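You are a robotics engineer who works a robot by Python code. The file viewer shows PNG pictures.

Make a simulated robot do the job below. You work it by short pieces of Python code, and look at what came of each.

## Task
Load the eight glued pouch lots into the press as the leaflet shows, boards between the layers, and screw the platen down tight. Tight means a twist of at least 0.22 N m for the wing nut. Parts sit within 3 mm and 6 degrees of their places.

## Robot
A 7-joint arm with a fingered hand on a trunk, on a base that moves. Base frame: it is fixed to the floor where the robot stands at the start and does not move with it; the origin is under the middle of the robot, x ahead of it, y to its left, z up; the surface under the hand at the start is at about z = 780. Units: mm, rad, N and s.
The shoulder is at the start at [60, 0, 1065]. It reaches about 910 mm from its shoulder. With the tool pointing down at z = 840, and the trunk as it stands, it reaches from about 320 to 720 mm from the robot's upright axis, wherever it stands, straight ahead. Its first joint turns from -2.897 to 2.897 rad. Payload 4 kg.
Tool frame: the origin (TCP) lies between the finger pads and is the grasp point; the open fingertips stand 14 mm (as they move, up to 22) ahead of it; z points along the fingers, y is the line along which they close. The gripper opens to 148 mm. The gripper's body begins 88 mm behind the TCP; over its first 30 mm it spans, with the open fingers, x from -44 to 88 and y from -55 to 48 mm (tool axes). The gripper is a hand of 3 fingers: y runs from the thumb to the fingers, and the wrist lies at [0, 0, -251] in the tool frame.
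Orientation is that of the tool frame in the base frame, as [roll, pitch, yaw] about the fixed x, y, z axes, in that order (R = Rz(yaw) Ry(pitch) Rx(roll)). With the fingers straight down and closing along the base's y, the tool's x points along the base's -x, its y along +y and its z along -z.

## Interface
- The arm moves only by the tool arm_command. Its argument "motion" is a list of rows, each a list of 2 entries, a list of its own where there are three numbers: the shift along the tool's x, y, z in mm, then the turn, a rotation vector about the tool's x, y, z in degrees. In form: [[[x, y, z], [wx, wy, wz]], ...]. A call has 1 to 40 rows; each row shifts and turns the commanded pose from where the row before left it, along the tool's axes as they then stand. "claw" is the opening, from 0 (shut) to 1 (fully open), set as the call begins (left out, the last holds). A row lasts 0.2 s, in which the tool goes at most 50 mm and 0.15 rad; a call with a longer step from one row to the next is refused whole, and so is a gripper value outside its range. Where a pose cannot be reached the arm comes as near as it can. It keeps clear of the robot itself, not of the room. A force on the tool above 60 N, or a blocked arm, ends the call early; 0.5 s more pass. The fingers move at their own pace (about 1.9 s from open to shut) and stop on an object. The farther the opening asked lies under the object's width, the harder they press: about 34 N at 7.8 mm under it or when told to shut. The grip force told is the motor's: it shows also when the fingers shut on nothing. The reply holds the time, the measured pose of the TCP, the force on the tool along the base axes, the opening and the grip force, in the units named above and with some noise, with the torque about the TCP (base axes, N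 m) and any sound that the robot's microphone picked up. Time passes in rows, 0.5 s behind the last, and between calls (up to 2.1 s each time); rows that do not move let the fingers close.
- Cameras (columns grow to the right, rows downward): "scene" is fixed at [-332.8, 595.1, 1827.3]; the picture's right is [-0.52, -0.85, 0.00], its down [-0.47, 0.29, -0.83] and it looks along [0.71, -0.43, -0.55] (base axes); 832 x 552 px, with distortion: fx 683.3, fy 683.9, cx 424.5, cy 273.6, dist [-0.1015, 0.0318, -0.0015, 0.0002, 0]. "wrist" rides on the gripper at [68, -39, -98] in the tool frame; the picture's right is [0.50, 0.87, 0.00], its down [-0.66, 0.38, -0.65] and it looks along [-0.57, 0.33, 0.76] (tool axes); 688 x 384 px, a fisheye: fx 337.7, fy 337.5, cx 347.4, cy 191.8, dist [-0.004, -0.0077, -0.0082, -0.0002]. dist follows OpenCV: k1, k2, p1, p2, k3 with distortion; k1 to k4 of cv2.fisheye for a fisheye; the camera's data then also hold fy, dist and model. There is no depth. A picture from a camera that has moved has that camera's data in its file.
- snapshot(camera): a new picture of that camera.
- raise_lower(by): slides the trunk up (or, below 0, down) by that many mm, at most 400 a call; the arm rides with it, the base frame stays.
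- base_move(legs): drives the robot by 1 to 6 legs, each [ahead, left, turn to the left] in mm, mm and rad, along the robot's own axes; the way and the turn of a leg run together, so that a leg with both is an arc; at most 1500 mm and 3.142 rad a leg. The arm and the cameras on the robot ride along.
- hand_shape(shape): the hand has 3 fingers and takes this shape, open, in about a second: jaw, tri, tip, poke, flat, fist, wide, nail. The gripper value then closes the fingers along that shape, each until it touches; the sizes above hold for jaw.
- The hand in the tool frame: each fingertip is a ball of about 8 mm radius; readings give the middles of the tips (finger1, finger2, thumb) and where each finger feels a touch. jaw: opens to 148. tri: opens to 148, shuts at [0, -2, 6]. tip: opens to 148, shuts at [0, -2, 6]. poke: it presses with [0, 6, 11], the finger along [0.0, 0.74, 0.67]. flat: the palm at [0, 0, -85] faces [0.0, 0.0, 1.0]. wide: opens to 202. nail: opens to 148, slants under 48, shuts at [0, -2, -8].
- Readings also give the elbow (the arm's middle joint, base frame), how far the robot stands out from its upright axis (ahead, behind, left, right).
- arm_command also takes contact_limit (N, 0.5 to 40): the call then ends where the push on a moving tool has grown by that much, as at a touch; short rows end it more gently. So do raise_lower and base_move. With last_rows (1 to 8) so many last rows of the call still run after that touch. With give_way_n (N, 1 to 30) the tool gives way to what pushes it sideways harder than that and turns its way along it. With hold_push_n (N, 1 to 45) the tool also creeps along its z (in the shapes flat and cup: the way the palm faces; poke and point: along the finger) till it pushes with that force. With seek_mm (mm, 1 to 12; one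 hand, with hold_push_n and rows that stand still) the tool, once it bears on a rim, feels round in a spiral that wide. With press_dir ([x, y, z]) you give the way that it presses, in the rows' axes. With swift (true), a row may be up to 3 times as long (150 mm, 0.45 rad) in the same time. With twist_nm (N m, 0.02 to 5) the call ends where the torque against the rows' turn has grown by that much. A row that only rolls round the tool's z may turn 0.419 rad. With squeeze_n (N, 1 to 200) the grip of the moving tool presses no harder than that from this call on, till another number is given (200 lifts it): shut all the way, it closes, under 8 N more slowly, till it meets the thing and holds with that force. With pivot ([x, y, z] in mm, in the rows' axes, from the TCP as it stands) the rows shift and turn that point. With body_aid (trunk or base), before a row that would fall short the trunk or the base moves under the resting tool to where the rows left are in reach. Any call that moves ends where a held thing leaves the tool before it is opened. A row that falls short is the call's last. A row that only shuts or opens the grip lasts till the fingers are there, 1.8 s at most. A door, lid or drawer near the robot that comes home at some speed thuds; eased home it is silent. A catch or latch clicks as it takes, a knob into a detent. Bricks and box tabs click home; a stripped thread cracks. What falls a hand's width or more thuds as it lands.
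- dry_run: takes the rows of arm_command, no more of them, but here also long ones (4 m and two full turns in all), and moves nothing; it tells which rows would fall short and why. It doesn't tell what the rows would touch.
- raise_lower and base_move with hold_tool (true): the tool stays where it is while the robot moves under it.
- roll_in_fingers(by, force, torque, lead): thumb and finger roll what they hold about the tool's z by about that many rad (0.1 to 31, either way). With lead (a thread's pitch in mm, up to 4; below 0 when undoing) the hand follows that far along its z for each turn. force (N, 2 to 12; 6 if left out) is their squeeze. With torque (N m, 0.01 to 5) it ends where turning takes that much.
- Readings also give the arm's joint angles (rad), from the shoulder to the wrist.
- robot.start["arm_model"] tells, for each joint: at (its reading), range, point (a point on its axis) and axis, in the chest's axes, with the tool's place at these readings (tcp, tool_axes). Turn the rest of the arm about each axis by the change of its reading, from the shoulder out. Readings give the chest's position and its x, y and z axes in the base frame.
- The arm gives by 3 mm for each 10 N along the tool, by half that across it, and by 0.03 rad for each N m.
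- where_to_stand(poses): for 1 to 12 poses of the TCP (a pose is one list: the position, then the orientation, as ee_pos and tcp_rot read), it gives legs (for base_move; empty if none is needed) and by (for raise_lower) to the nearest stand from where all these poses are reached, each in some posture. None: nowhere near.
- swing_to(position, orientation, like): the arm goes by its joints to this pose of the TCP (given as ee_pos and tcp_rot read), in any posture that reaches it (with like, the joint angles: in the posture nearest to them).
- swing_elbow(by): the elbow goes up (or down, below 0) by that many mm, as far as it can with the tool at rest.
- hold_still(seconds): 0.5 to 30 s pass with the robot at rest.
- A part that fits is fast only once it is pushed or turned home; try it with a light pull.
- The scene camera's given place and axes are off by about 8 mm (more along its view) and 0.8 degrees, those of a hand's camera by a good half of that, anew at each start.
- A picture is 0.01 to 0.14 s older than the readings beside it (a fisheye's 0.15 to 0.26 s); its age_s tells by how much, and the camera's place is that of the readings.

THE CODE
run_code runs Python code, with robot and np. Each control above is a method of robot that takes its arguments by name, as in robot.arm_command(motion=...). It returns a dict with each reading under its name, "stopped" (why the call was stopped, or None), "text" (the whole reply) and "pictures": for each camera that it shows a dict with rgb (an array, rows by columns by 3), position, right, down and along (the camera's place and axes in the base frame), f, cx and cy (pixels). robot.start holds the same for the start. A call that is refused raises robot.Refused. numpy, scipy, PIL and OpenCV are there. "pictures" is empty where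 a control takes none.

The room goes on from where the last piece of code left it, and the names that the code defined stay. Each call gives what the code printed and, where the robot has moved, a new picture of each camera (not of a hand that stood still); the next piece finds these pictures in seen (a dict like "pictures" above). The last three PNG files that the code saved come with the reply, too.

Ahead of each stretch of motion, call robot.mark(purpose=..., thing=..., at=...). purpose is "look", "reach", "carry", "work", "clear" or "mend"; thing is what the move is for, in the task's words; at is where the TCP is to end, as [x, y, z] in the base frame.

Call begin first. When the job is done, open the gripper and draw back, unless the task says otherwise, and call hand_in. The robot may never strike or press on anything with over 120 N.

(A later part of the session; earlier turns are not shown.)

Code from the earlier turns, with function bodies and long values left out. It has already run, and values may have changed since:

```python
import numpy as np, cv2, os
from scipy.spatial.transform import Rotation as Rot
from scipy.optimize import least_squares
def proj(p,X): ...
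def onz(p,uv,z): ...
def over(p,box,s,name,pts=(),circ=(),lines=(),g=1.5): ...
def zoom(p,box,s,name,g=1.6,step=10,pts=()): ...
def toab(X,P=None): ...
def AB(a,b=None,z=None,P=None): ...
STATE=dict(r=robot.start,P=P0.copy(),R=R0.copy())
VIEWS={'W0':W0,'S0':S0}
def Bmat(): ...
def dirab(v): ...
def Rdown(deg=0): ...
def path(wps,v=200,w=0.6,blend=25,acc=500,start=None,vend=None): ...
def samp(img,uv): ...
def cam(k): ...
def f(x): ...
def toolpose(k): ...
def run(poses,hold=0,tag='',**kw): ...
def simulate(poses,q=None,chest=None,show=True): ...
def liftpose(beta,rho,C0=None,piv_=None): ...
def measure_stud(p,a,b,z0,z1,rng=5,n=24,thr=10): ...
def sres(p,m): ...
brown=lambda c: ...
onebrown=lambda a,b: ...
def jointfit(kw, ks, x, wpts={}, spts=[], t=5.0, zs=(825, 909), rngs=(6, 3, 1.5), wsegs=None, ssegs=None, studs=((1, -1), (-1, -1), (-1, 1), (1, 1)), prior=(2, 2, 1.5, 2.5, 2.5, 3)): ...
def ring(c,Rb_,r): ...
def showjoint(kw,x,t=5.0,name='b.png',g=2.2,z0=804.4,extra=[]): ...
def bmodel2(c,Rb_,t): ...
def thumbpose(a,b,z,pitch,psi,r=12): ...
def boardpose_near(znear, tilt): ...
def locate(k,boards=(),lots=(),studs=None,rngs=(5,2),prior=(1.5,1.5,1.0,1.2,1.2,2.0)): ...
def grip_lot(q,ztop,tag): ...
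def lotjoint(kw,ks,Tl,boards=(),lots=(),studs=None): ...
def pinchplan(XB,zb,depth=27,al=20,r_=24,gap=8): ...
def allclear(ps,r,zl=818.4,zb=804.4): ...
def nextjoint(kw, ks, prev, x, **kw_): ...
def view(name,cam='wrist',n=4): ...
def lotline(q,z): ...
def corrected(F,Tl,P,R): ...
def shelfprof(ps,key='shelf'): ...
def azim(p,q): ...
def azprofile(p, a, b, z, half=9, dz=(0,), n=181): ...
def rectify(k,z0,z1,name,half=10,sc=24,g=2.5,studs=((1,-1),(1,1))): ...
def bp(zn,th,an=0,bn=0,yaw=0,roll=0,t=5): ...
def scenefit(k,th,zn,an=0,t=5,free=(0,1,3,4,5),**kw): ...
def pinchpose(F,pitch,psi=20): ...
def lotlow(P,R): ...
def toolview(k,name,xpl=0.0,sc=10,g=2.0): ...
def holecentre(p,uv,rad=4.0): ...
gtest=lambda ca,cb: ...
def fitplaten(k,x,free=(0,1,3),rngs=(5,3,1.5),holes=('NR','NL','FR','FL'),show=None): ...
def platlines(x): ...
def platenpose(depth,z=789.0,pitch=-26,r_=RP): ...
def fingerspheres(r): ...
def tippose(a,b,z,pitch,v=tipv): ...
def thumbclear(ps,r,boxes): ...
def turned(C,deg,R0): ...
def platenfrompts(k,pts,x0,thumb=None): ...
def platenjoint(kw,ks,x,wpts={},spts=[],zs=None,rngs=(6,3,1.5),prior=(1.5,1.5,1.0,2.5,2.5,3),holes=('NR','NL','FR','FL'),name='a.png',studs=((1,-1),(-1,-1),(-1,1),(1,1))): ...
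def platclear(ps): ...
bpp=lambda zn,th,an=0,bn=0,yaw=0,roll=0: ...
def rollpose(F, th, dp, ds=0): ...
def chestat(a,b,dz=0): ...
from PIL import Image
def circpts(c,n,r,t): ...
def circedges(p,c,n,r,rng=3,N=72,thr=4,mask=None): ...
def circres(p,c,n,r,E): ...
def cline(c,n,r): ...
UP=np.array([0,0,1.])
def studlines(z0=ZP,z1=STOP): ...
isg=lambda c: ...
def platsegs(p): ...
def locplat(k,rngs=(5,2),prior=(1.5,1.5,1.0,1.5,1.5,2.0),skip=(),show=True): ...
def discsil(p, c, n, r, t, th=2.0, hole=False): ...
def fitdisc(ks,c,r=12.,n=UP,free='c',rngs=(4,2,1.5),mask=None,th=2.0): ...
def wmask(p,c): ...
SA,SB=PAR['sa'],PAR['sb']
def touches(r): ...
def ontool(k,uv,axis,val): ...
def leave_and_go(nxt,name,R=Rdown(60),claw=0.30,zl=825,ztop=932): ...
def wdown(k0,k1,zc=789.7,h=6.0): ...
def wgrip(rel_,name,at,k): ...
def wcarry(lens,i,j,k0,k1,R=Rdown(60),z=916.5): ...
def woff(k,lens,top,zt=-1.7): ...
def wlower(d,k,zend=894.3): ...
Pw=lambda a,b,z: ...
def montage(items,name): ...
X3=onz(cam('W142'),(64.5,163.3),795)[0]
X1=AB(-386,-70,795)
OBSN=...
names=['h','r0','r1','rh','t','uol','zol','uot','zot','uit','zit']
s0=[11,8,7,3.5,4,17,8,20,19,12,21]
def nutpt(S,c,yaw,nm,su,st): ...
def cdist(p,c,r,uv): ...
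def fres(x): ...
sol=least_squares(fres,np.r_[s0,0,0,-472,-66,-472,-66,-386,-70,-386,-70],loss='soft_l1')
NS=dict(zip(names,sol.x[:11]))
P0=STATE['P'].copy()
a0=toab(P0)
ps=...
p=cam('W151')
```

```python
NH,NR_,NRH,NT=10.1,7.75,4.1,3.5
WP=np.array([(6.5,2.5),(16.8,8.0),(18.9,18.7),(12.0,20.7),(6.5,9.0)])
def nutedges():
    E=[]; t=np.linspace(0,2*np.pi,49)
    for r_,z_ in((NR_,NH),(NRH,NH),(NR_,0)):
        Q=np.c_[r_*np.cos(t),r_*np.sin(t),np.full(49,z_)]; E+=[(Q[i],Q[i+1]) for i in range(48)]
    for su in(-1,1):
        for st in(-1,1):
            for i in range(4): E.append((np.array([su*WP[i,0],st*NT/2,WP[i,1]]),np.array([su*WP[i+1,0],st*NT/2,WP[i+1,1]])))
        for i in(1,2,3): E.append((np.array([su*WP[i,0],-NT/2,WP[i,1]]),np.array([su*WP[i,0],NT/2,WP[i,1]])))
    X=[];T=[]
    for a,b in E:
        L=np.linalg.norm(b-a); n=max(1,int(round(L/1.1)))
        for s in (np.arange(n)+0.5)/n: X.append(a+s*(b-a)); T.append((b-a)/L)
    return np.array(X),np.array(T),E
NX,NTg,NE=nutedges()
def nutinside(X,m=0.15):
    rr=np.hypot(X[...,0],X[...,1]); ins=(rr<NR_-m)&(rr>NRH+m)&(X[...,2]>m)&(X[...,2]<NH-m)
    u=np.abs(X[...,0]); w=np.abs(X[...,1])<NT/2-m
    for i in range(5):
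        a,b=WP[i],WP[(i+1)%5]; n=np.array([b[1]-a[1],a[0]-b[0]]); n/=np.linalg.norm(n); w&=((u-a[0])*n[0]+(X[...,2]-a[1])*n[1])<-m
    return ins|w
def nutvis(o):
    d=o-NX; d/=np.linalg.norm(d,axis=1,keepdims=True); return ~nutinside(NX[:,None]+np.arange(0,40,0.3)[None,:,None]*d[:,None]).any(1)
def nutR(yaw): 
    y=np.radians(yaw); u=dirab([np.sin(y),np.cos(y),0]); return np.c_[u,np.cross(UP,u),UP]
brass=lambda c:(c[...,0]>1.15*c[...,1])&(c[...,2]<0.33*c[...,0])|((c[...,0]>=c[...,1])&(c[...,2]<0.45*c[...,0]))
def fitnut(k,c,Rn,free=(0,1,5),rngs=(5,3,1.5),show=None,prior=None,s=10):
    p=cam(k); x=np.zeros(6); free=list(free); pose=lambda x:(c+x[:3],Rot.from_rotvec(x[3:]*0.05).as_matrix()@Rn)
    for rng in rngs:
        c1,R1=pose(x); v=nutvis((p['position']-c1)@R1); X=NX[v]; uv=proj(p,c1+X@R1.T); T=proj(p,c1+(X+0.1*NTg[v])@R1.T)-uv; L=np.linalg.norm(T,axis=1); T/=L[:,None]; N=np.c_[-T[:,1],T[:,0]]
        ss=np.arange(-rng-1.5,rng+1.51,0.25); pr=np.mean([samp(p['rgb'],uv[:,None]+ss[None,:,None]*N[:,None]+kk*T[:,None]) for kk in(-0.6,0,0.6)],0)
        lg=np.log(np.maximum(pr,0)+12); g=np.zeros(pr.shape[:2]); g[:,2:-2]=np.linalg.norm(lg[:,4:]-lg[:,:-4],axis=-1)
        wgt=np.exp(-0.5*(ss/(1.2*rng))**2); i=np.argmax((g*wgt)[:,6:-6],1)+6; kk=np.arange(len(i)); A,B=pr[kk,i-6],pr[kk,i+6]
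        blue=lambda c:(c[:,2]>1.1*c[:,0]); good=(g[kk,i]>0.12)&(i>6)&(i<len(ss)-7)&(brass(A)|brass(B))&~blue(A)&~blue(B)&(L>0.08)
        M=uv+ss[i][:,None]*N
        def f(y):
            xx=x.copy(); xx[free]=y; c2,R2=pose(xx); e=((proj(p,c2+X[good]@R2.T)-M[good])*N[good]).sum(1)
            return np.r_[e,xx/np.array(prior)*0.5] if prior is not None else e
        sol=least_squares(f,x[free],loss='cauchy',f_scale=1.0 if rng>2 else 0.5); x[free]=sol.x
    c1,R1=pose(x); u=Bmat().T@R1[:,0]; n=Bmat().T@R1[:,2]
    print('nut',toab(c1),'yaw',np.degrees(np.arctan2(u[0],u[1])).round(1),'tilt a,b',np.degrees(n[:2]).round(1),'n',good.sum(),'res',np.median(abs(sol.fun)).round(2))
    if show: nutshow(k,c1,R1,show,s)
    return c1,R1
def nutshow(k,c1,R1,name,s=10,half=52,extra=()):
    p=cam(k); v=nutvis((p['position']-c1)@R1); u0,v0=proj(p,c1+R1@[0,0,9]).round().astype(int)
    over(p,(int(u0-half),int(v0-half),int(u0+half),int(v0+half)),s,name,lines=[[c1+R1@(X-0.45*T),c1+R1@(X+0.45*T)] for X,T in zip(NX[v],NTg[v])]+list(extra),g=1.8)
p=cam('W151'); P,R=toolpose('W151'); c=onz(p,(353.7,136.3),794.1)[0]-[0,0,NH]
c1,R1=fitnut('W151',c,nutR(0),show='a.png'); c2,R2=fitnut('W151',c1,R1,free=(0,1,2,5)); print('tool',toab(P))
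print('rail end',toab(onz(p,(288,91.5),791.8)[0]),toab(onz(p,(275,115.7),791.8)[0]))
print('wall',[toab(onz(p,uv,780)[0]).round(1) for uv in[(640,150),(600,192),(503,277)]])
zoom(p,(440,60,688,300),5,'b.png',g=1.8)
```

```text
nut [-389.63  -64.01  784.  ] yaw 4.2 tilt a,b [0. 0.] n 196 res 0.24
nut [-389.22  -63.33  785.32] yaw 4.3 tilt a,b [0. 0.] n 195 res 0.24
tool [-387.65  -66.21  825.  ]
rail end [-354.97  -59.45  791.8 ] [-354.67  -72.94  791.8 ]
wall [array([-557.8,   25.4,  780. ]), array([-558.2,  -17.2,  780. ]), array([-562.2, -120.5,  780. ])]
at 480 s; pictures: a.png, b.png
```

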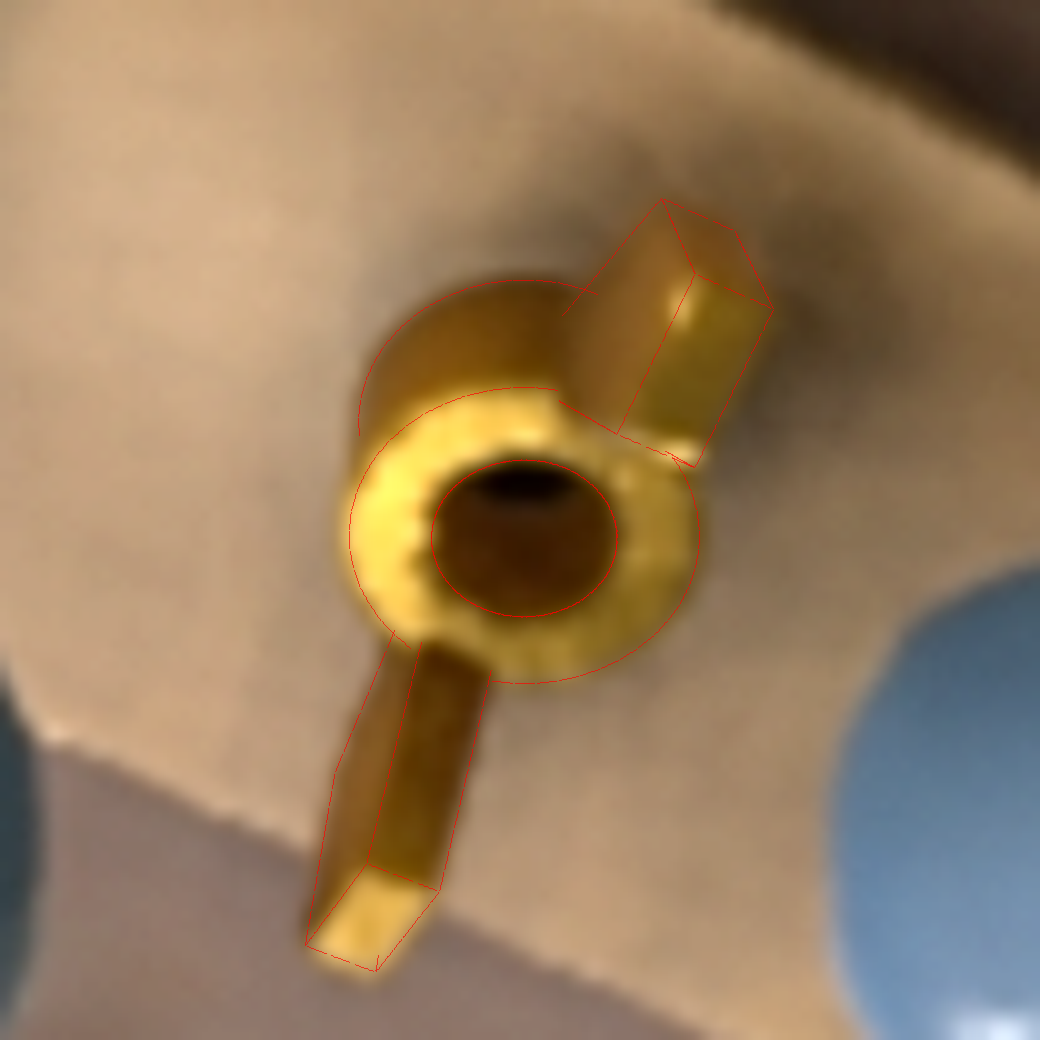

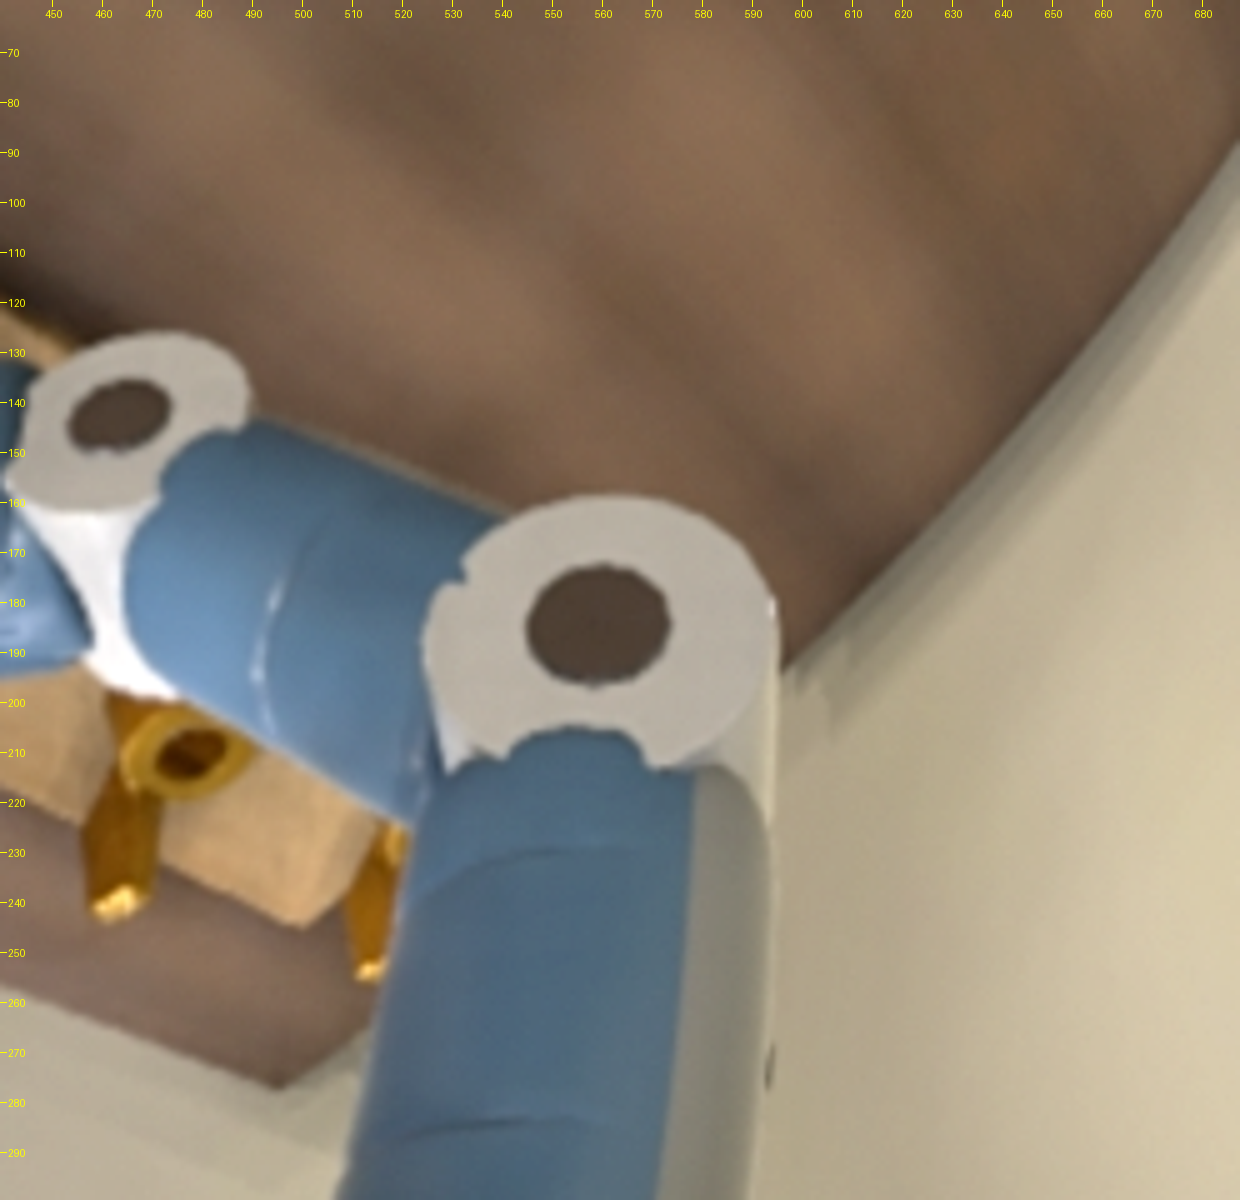

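```python
def ndown(k0,k1,c,yaw,z=789.3,off=-2.6,claw=0.162,Rh=None):
    P,R=toolpose(k0); rel_=toab(c)-toab(P); y=np.radians(yaw); Rh=Rdown(-90+yaw) if Rh is None else Rh
    tgt=toab(STATE['P'])+[rel_[0]+off*np.cos(y),rel_[1]-off*np.sin(y),0]; print('rel',rel_,'tgt',tgt)
    ps=path([(AB(tgt[0],tgt[1],812),Rh),(AB(tgt[0],tgt[1],z),Rh)],v=40,blend=3)
    r=run(ps,hold=3,claw=claw,contact_limit=3,tag='down')
    view(k1); P,R=toolpose(k1)
    c1,R1=fitnut(k1,np.r_[(P-dirab([off,0,0]))[:2],P[2]-(z-784)],nutR(yaw),free=(0,1,2,5),show='a.png',prior=(5,5,1.5,9,9,3)); print('rel',toab(c1)-toab(P),'tool',toab(P)); return c1,R1
c1,R1=ndown('W151','W152',c2,4.2)
```

```text
rel [ -1.57   2.88 -39.68] tgt [-392.17  -62.93  824.  ]
down t 481.9 stop None | abz [-391.52  -62.82  789.9 ] err [-0.06  0.65  0.6 ] [-0.05  0.41 -0.34] | F [-0.8, 0.8, 0.0] T [0.01, -0.01, 0.02] | w 23.0 0.1
    tips [[16.5, 10.2, -8.6], [-16.4, 10.1, -7.4], [-0.1, -20.6, -8.1]] ['mean force: [-0.07, 0.12, -0.25]']
nut [-389.77  -63.69  784.84] yaw 4.5 tilt a,b [0. 0.] n 198 res 0.31
rel [ 2.09  0.23 -4.74] tool [-391.87  -63.91  789.58]
at 482 s; pictures: scene, wrist, a.png
```

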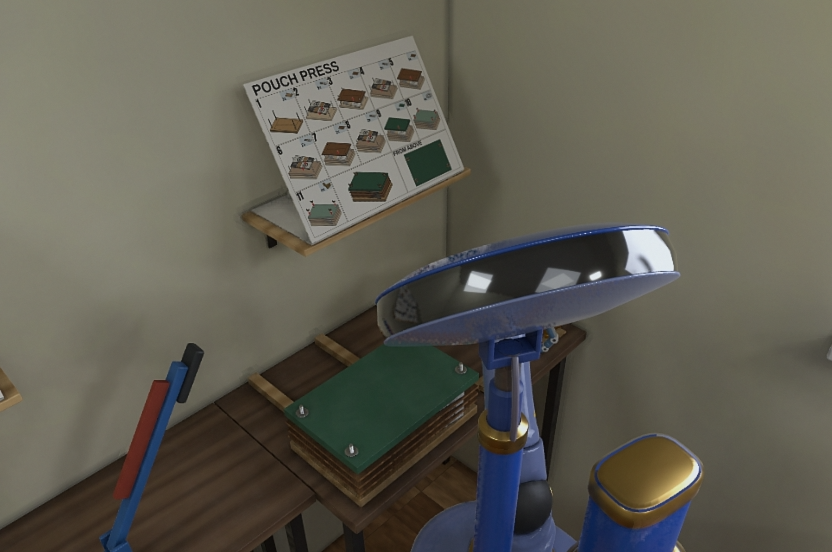

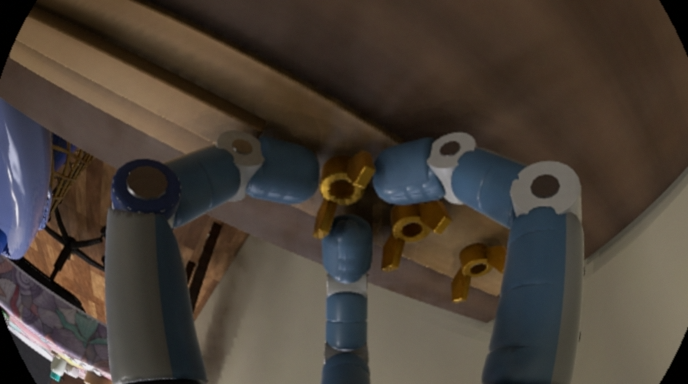

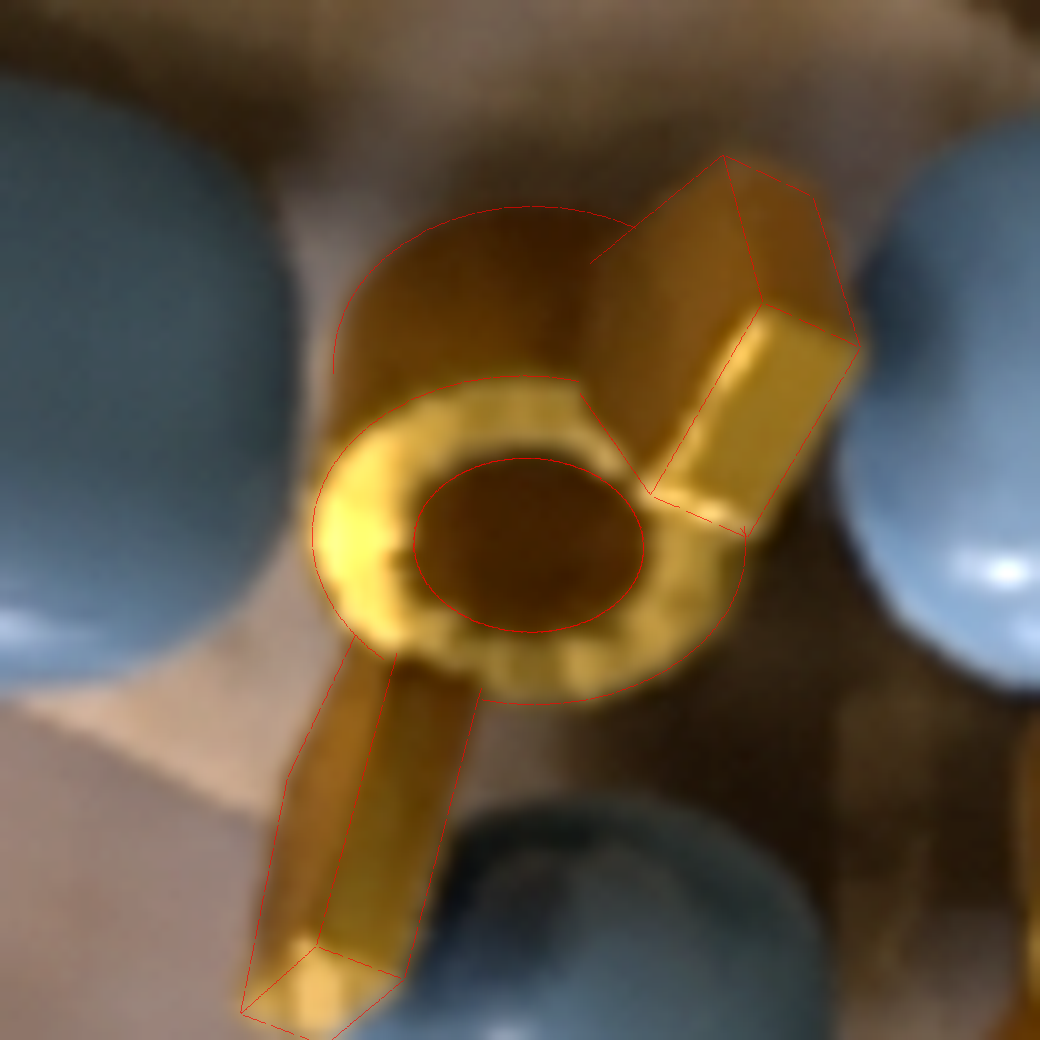

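```python
P0=STATE['P'].copy()
r=run([(P0+dirab(s),STATE['R']) for s in[(-2.5,0.4,-1),(-4.5,0.6,-2.8),(-4.8,0.6,-4.6),(-4.8,0.6,-6),(-4.8,0.6,-7.3)]],hold=1,contact_limit=2.5,tag='sink')
view('W153'); P,R=toolpose('W153')
c1,R1=fitnut('W153',np.r_[(P+dirab([4.8,0,0]))[:2],P[2]],R1,free=(0,1,2,3,4,5),show='a.png',prior=(5,5,1.5,2,2,3)); print('rel',toab(c1)-toab(P),'tool',toab(P))
```

```text
sink t 483.2 stop stopped in row 4: the force on the tool changed by as much as was asked; the commanded pose now lies on the row's line, as far along as the tool got | abz [-394.92  -62.93  786.3 ] err [-1.12  1.82  4.3 ] [-0.01  0.48 -0.45] | F [-0.2, 0.8, 0.8] T [0.02, 0.01, -0.01] | w 23.3 0.1
    tips [[16.5, 10.2, -8.6], [-16.4, 10.1, -7.4], [-0.1, -20.6, -8.1]] ['touch: [-, -, [-0.1, -42.7, -6.8]]', "stopped in row 4: the force on the tool changed by as much as was asked; the commanded pose now lies on the row's line, as far along as the tool got"]
nut [-391.95  -62.09  785.11] yaw 2.8 tilt a,b [ 1.6 -0.5] n 199 res 0.31
rel [ 3.44  1.11 -1.51] tool [-395.4   -63.21  786.62]
at 483 s; pictures: scene, wrist, a.png
```

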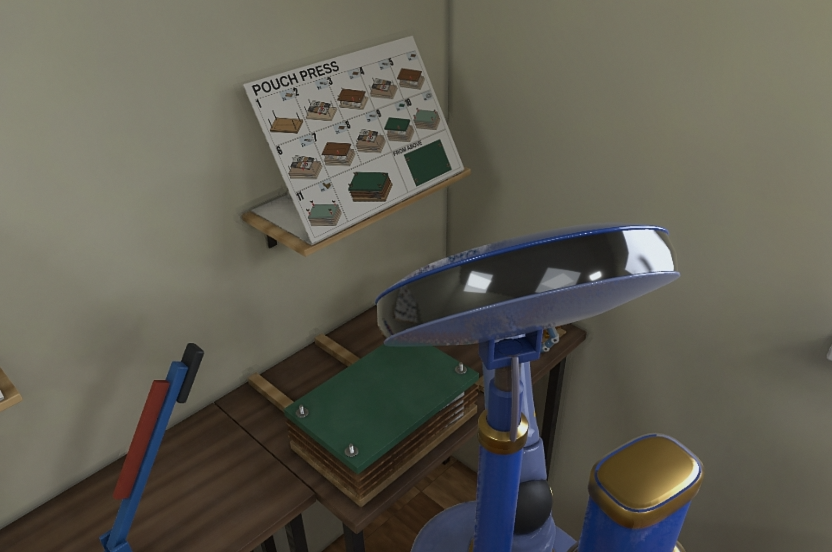

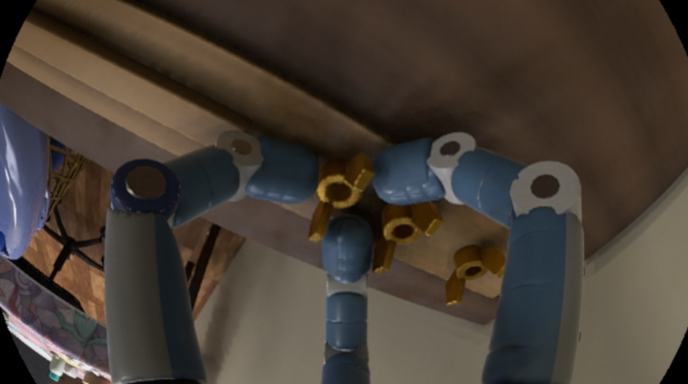

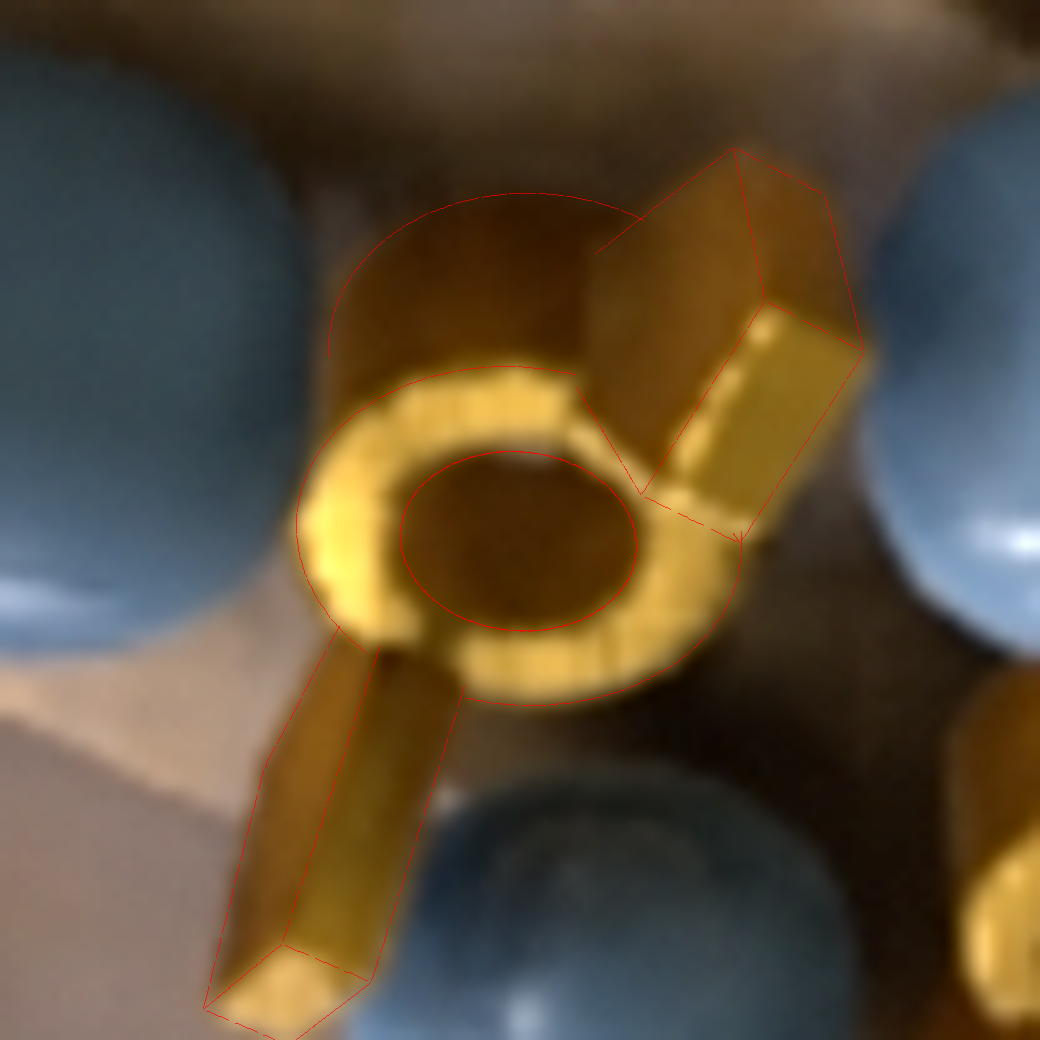

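```python
r=run([],hold=7,claw=0.0,squeeze_n=7,hold_push_n=2.5,tag='close')
view('W154'); P,R=toolpose('W154')
c1,R1=fitnut('W154',np.r_[(P+dirab([4.5,1,0]))[:2],P[2]-1],nutR(3),free=(0,1,2,3,4,5),show='a.png',prior=(5,5,1.5,2,2,3)); print('rel',toab(c1)-toab(P),'tool',toab(P))
```

```text
close t 486.1 stop None | abz [-396.18  -64.    785.8 ] err [-0.7 -1.5 -0.5] [ 0.08 -0.22  0.17] | F [0.9, -0.3, 3.7] T [0.04, -0.01, -0.01] | w 12.5 6.9
    tips [[10.7, 6.5, -7.9], [-10.4, 6.1, -8.9], [0.3, -14.8, -9.1]] ['mean force: [0.16, -0.08, 2.61]', 'touch: [[10.1, 3.1, -7.8], [-6.7, 3.0, -9.4], [2.0, -8.6, -7.7]]']
nut [-391.15  -62.76  784.97] yaw -1.4 tilt a,b [0.3 1.3] n 80 res 0.39
rel [ 4.42  0.86 -0.38] tool [-395.56  -63.62  785.35]
at 486 s; pictures: scene, wrist, a.png
```

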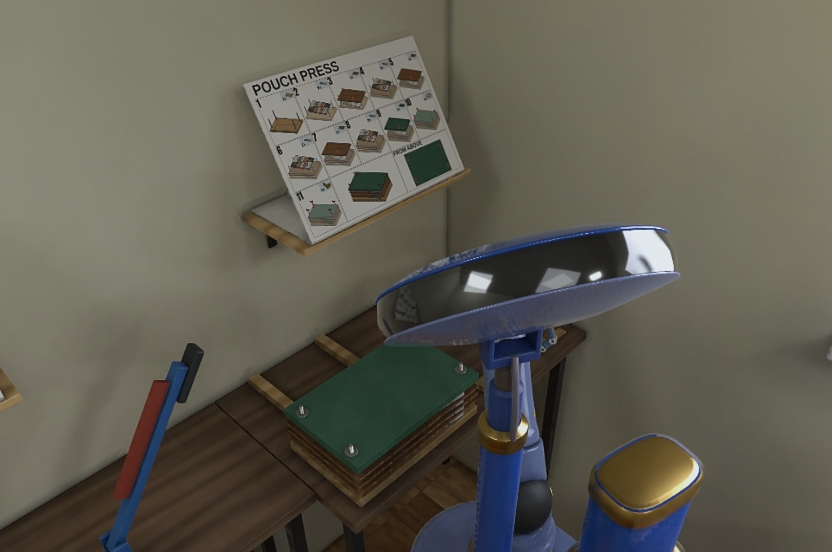

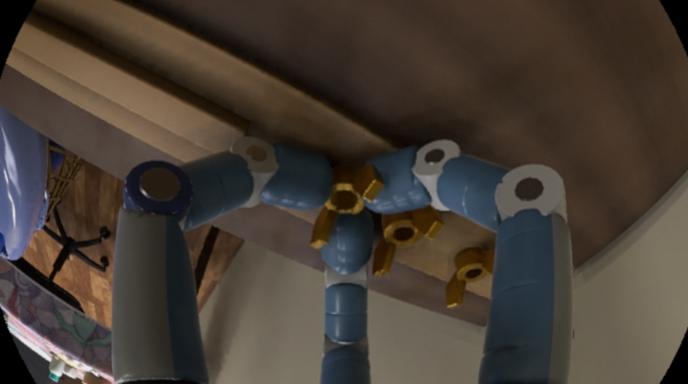

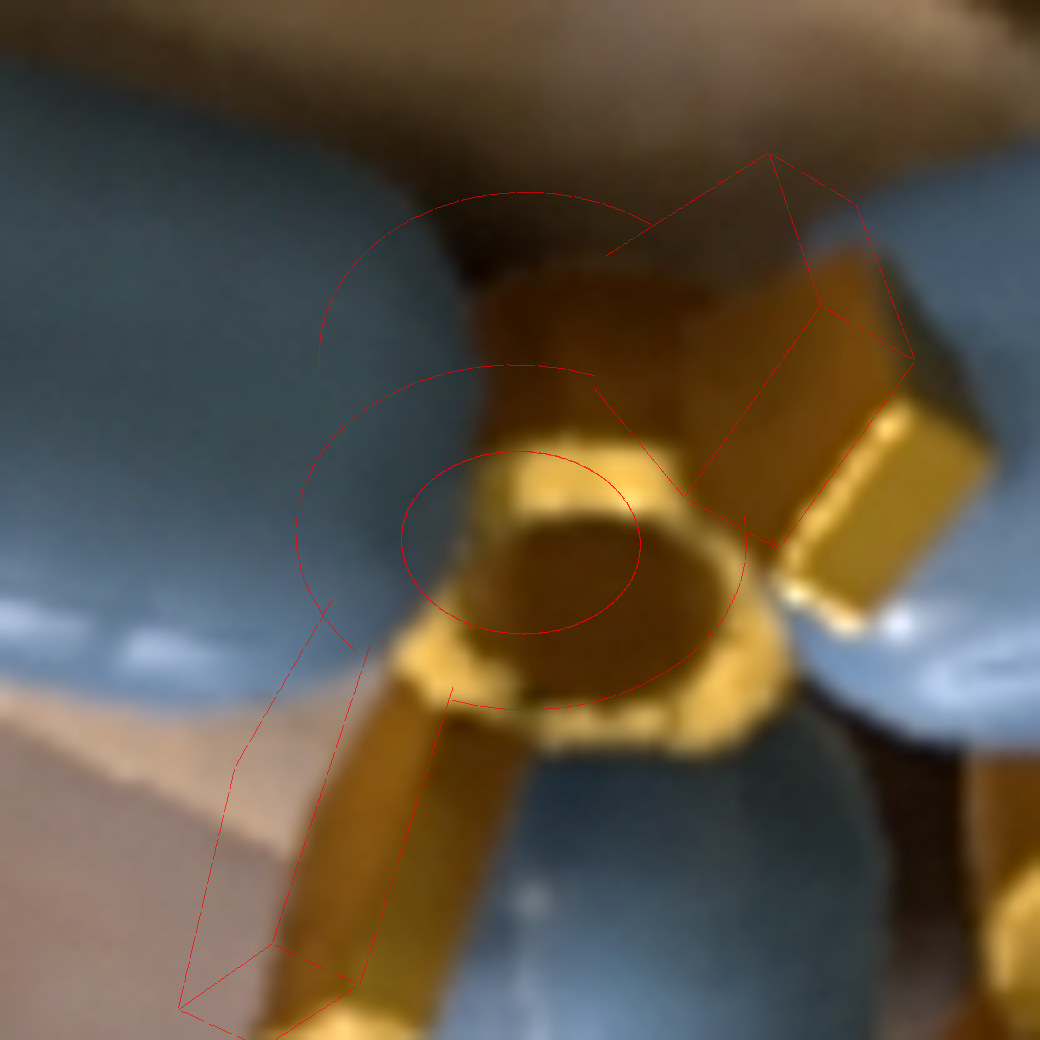

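```python
def nutinhand(k,uv,Rn,zt=-9.3,show='a.png',prior=(5,5,1.5,3,3,5),extra=()):
    P,R=toolpose(k); c=P+R@ontool(k,uv,2,zt)-Rn@[0,0,NH]
    c1,R1=fitnut(k,c,Rn,free=(0,1,2,3,4,5),prior=prior,rngs=(6,4,2.5,1.5))
    nutshow(k,c1,R1,show,extra=extra); ct=(c1-P)@R; Rt=R.T@R1; print('  base in tool',ct,'axis in tool (deg)',np.degrees(Rt[:2,2]),'wing dir',np.degrees(np.arctan2(Rt[1,0],Rt[0,0])).round(1)); return ct,Rt
ct,Rt=nutinhand('W154',(345,199),nutR(-6))
```

```text
nut [-395.85  -64.37  784.37] yaw -2.5 tilt a,b [2.8 1.2] n 166 res 0.27
  base in tool [-0.77  0.24  0.98] axis in tool (deg) [ 1.12 -2.71] wing dir 6.3
at 486 s; pictures: a.png
```

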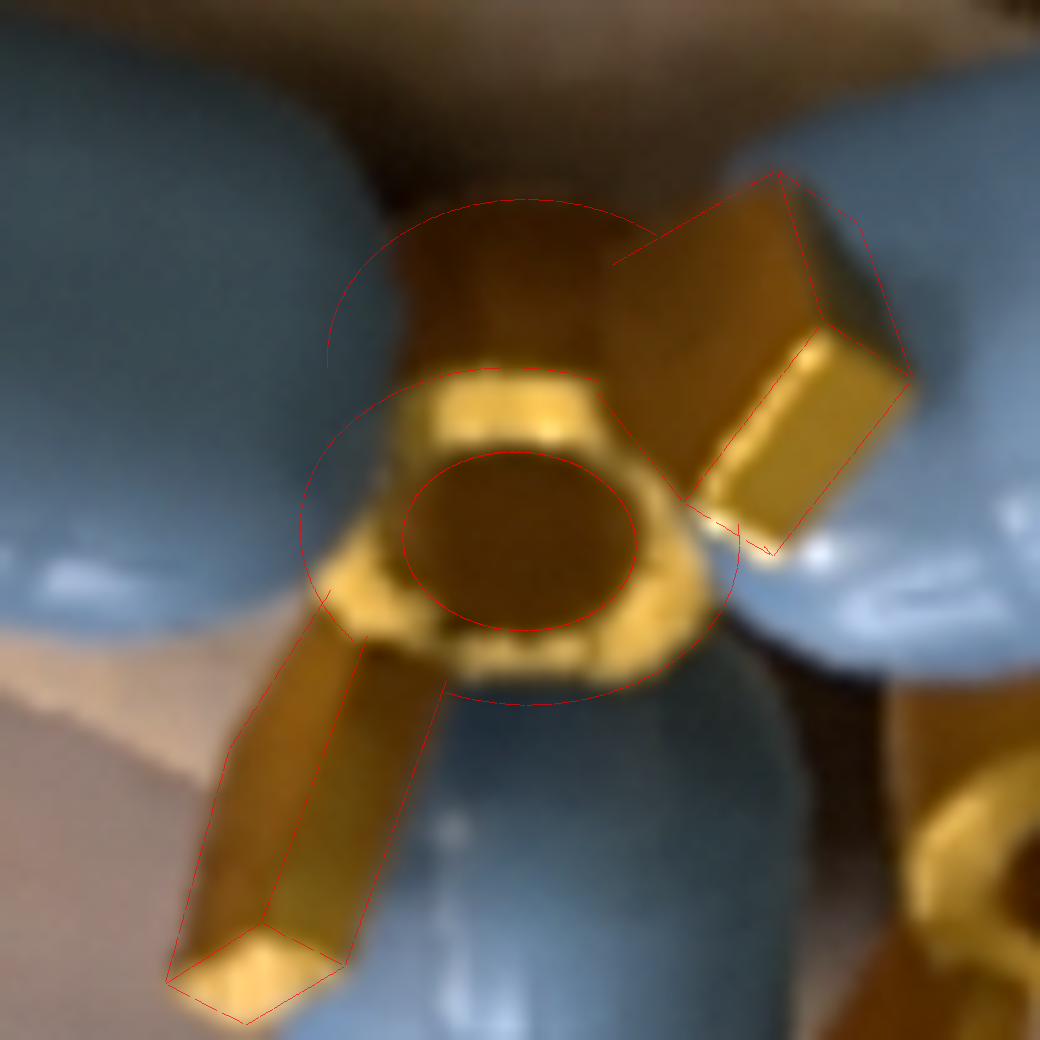

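```python
r=run([],hold=6,hold_push_n=8,tag='seat')
view('W155'); ct,Rt=nutinhand('W155',(345,200),nutR(-3))
```

```text
seat t 487.6 stop None | abz [-396.94  -63.49  783.7 ] err [ 0.7 -0.6 -2.1] [-0.09 -0.09  0.  ] | F [0.0, 0.7, 8.5] T [0.03, -0.01, -0.03] | w 13.3 7.0
    tips [[10.7, 6.5, -7.9], [-10.4, 6.1, -8.9], [0.3, -14.8, -9.1]] ['mean force: [0.28, 0.06, 6.73]', 'touch: [[9.0, 3.5, -8.4], [-5.8, 2.8, -8.8], [2.6, -9.3, -7.2]]']
nut [-395.68  -64.24  784.41] yaw -2.2 tilt a,b [1.9 0.6] n 167 res 0.31
  base in tool [-0.58 -0.11  0.48] axis in tool (deg) [ 0.51 -1.9 ] wing dir 6.1
at 488 s; pictures: scene, wrist, a.png
```

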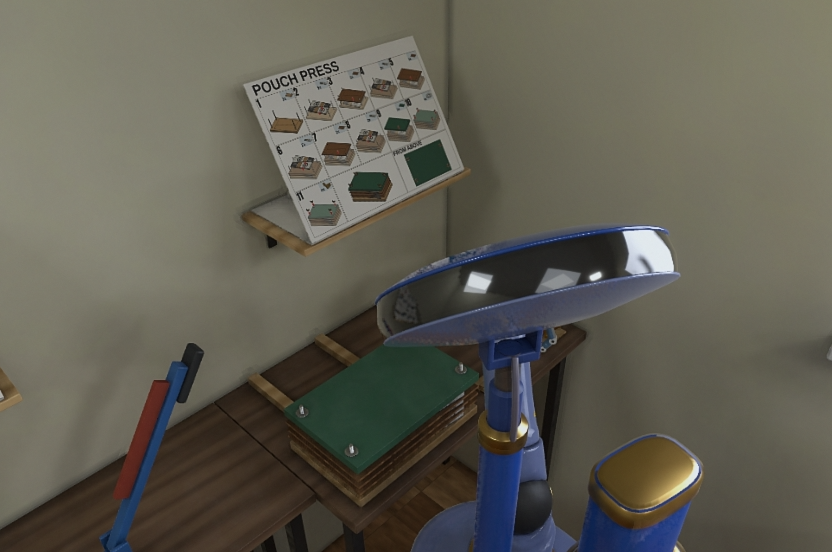

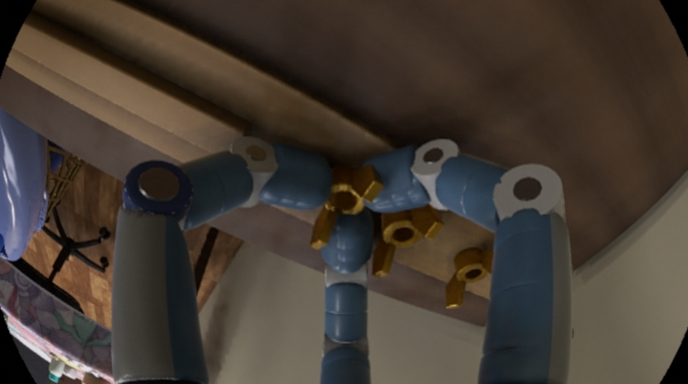

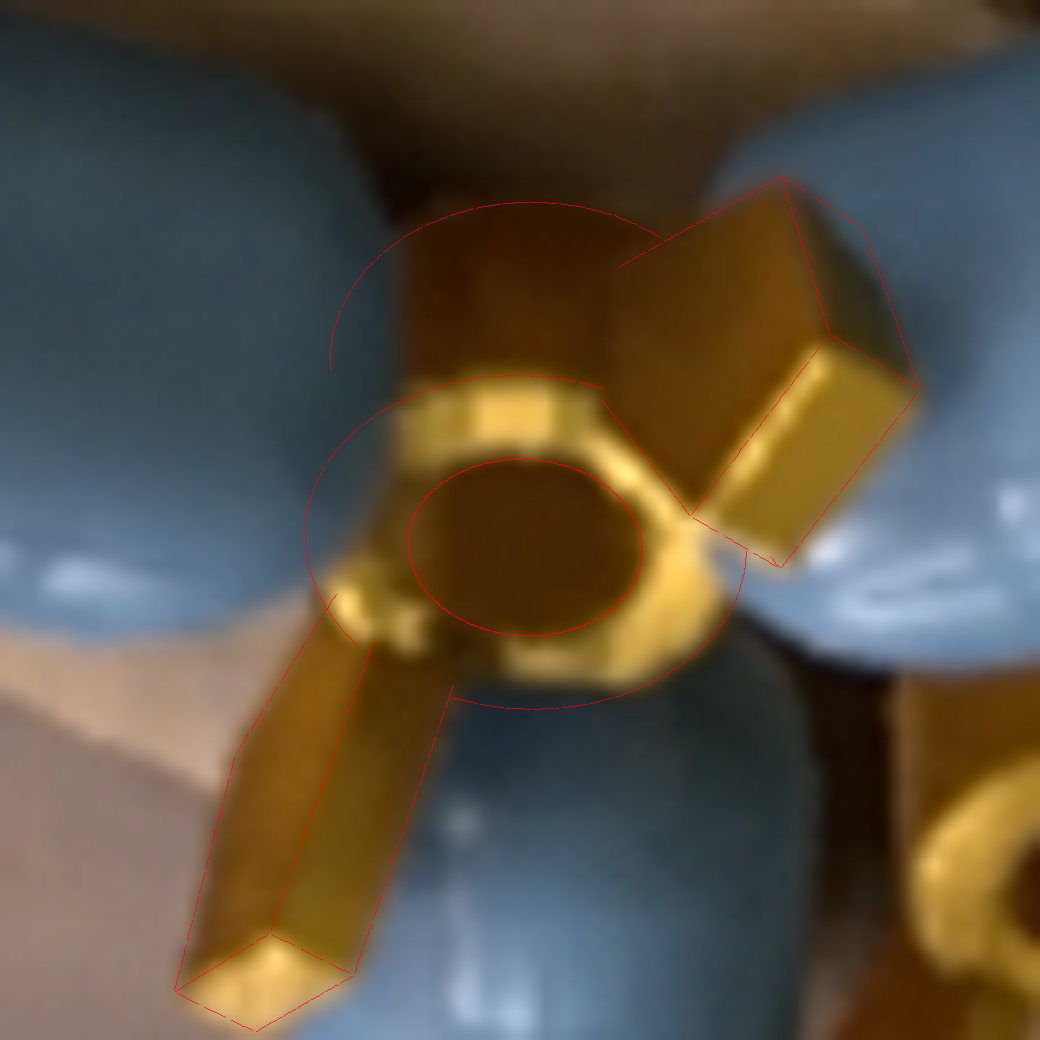

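```python
robot.mark(purpose='carry',thing='first wing nut',at=[float(v) for v in AB(-SA,-SB,911)])
P0=STATE['P'].copy()
r=run([(P0+[0,0,h],STATE['R']) for h in(3,7,14,22,28)],hold=2,tag='lift')
view('W156'); ct,Rt=nutinhand('W156',(345,199),nutR(-3))
```

```text
lift t 489.0 stop None | abz [-397.31  -63.28  809.9 ] err [ 0.3 -0.3 -1.8] [ 0.01  0.31 -0.06] | F [0.1, -1.2, -0.5] T [-0.04, 0.0, 0.01] | w 11.8 6.9
    tips [[12.1, 7.6, -7.9], [-10.8, 5.3, -8.4], [-0.3, -14.9, -8.4]] ['mean force: [0.16, -0.37, -0.04]', 'touch: [[9.6, 3.7, -7.6], [-5.9, 2.2, -7.5], [1.5, -9.6, -7.7]]']
nut [-396.26  -63.31  808.85] yaw -1.3 tilt a,b [2.3 0.3] n 162 res 0.28
  base in tool [-0.08 -0.74  1.41] axis in tool (deg) [ 0.19 -2.38] wing dir 5.2
at 489 s; pictures: scene, wrist, a.png
```

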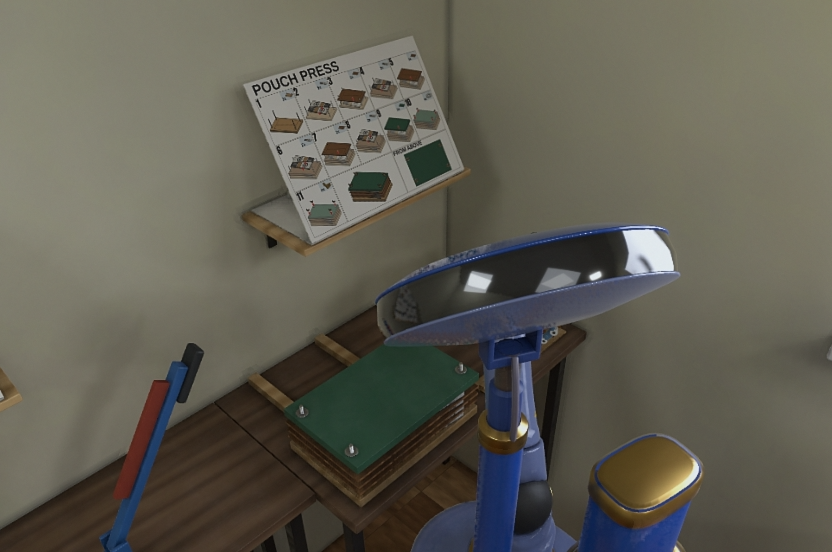

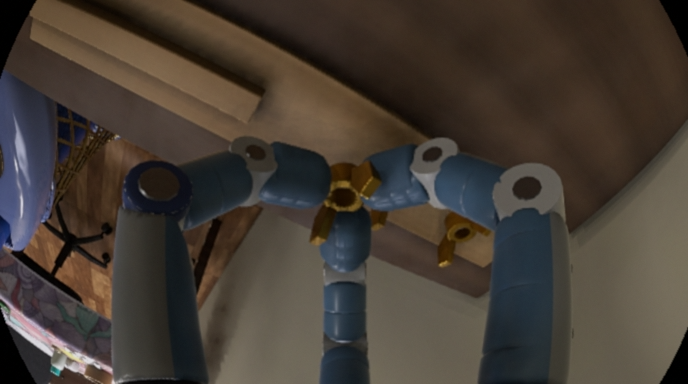

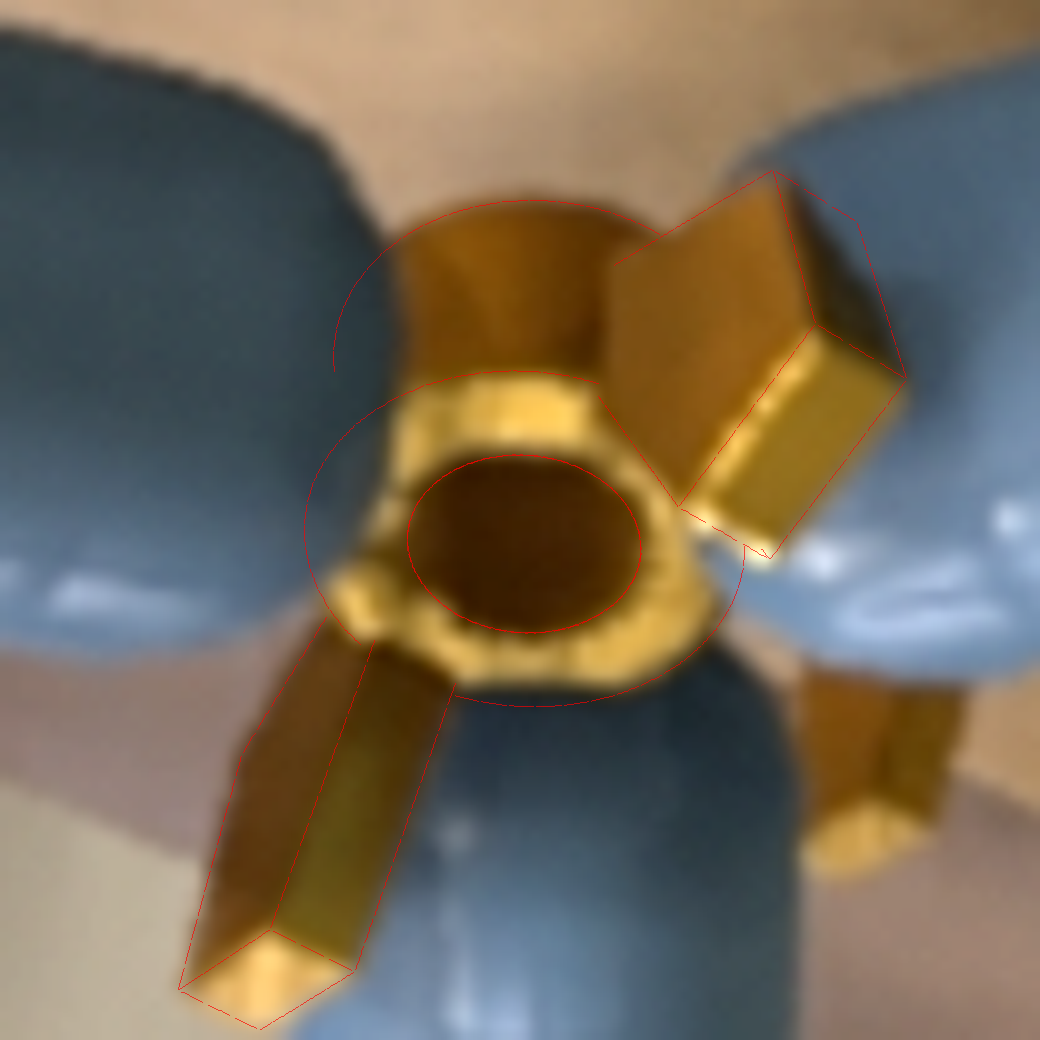

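```python
r=robot.hold_still(seconds=1.5); STATE['r']=r; print(r['fingertips'],touches(r),r['joint angles'])
view('W157'); ct,Rt=nutinhand('W157',(345,198),nutR(-2))
a=VIEWS['W156']['rgb'][160:250,300:390].astype(np.float32).mean(2); b=VIEWS['W157']['rgb'][160:250,300:390].astype(np.float32).mean(2)
print(cv2.phaseCorrelate(a[20:60,25:65],b[20:60,25:65]))
for deg in(100,110,120,130):
    st=(STATE['P'],STATE['R']); a0=toab(st[0])
    ps=path([(AB(a0[0],a0[1],850),Rdown(-70)),(AB(-300,-70,930),Rdown(10)),(AB(-SA,-SB,940),Rdown(deg-15)),(AB(-SA,-SB,928),Rdown(deg))],v=150,w=0.7,blend=14); print(deg,len(ps),end=' '); simulate(ps)
```

```text
[[12.1, 7.6, -7.9], [-10.8, 5.3, -8.4], [-0.3, -14.9, -8.4]] [[9.2, 3.2, -8.6], [-6.4, 2.3, -7.9], [2.5, -9.5, -8.5]] [0.312, 0.52, -0.572, 1.511, 0.288, 1.201, 0.312]
nut [-396.29  -63.28  808.42] yaw -1.3 tilt a,b [2.1 0.2] n 162 res 0.28
  base in tool [-0.16 -0.72  1.53] axis in tool (deg) [ 0.06 -2.19] wing dir 5.2
((0.050337364040604626, -0.0007170821450124265), 0.9774287161231041)
100 25 ik err 0.2 limit gap 0.6 {} q [ 0.13 -0.14 -0.13  1.91 -0.02  1.37 -2.26] elbow [  13. -352. 1208.]
110 26 ik err 0.2 limit gap 0.57 {} q [ 0.13 -0.14 -0.13  1.91 -0.02  1.37 -2.43] elbow [  13. -352. 1208.]
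120 27 ik err 0.2 limit gap 0.39 {} q [ 0.13 -0.14 -0.13  1.91 -0.02  1.37 -2.61] elbow [  13. -352. 1208.]
130 29 ik err 0.2 limit gap 0.22 {} q [ 0.13 -0.14 -0.13  1.91 -0.02  1.37 -2.78] elbow [  13. -352. 1208.]
at 491 s; pictures: scene, wrist, a.png
```

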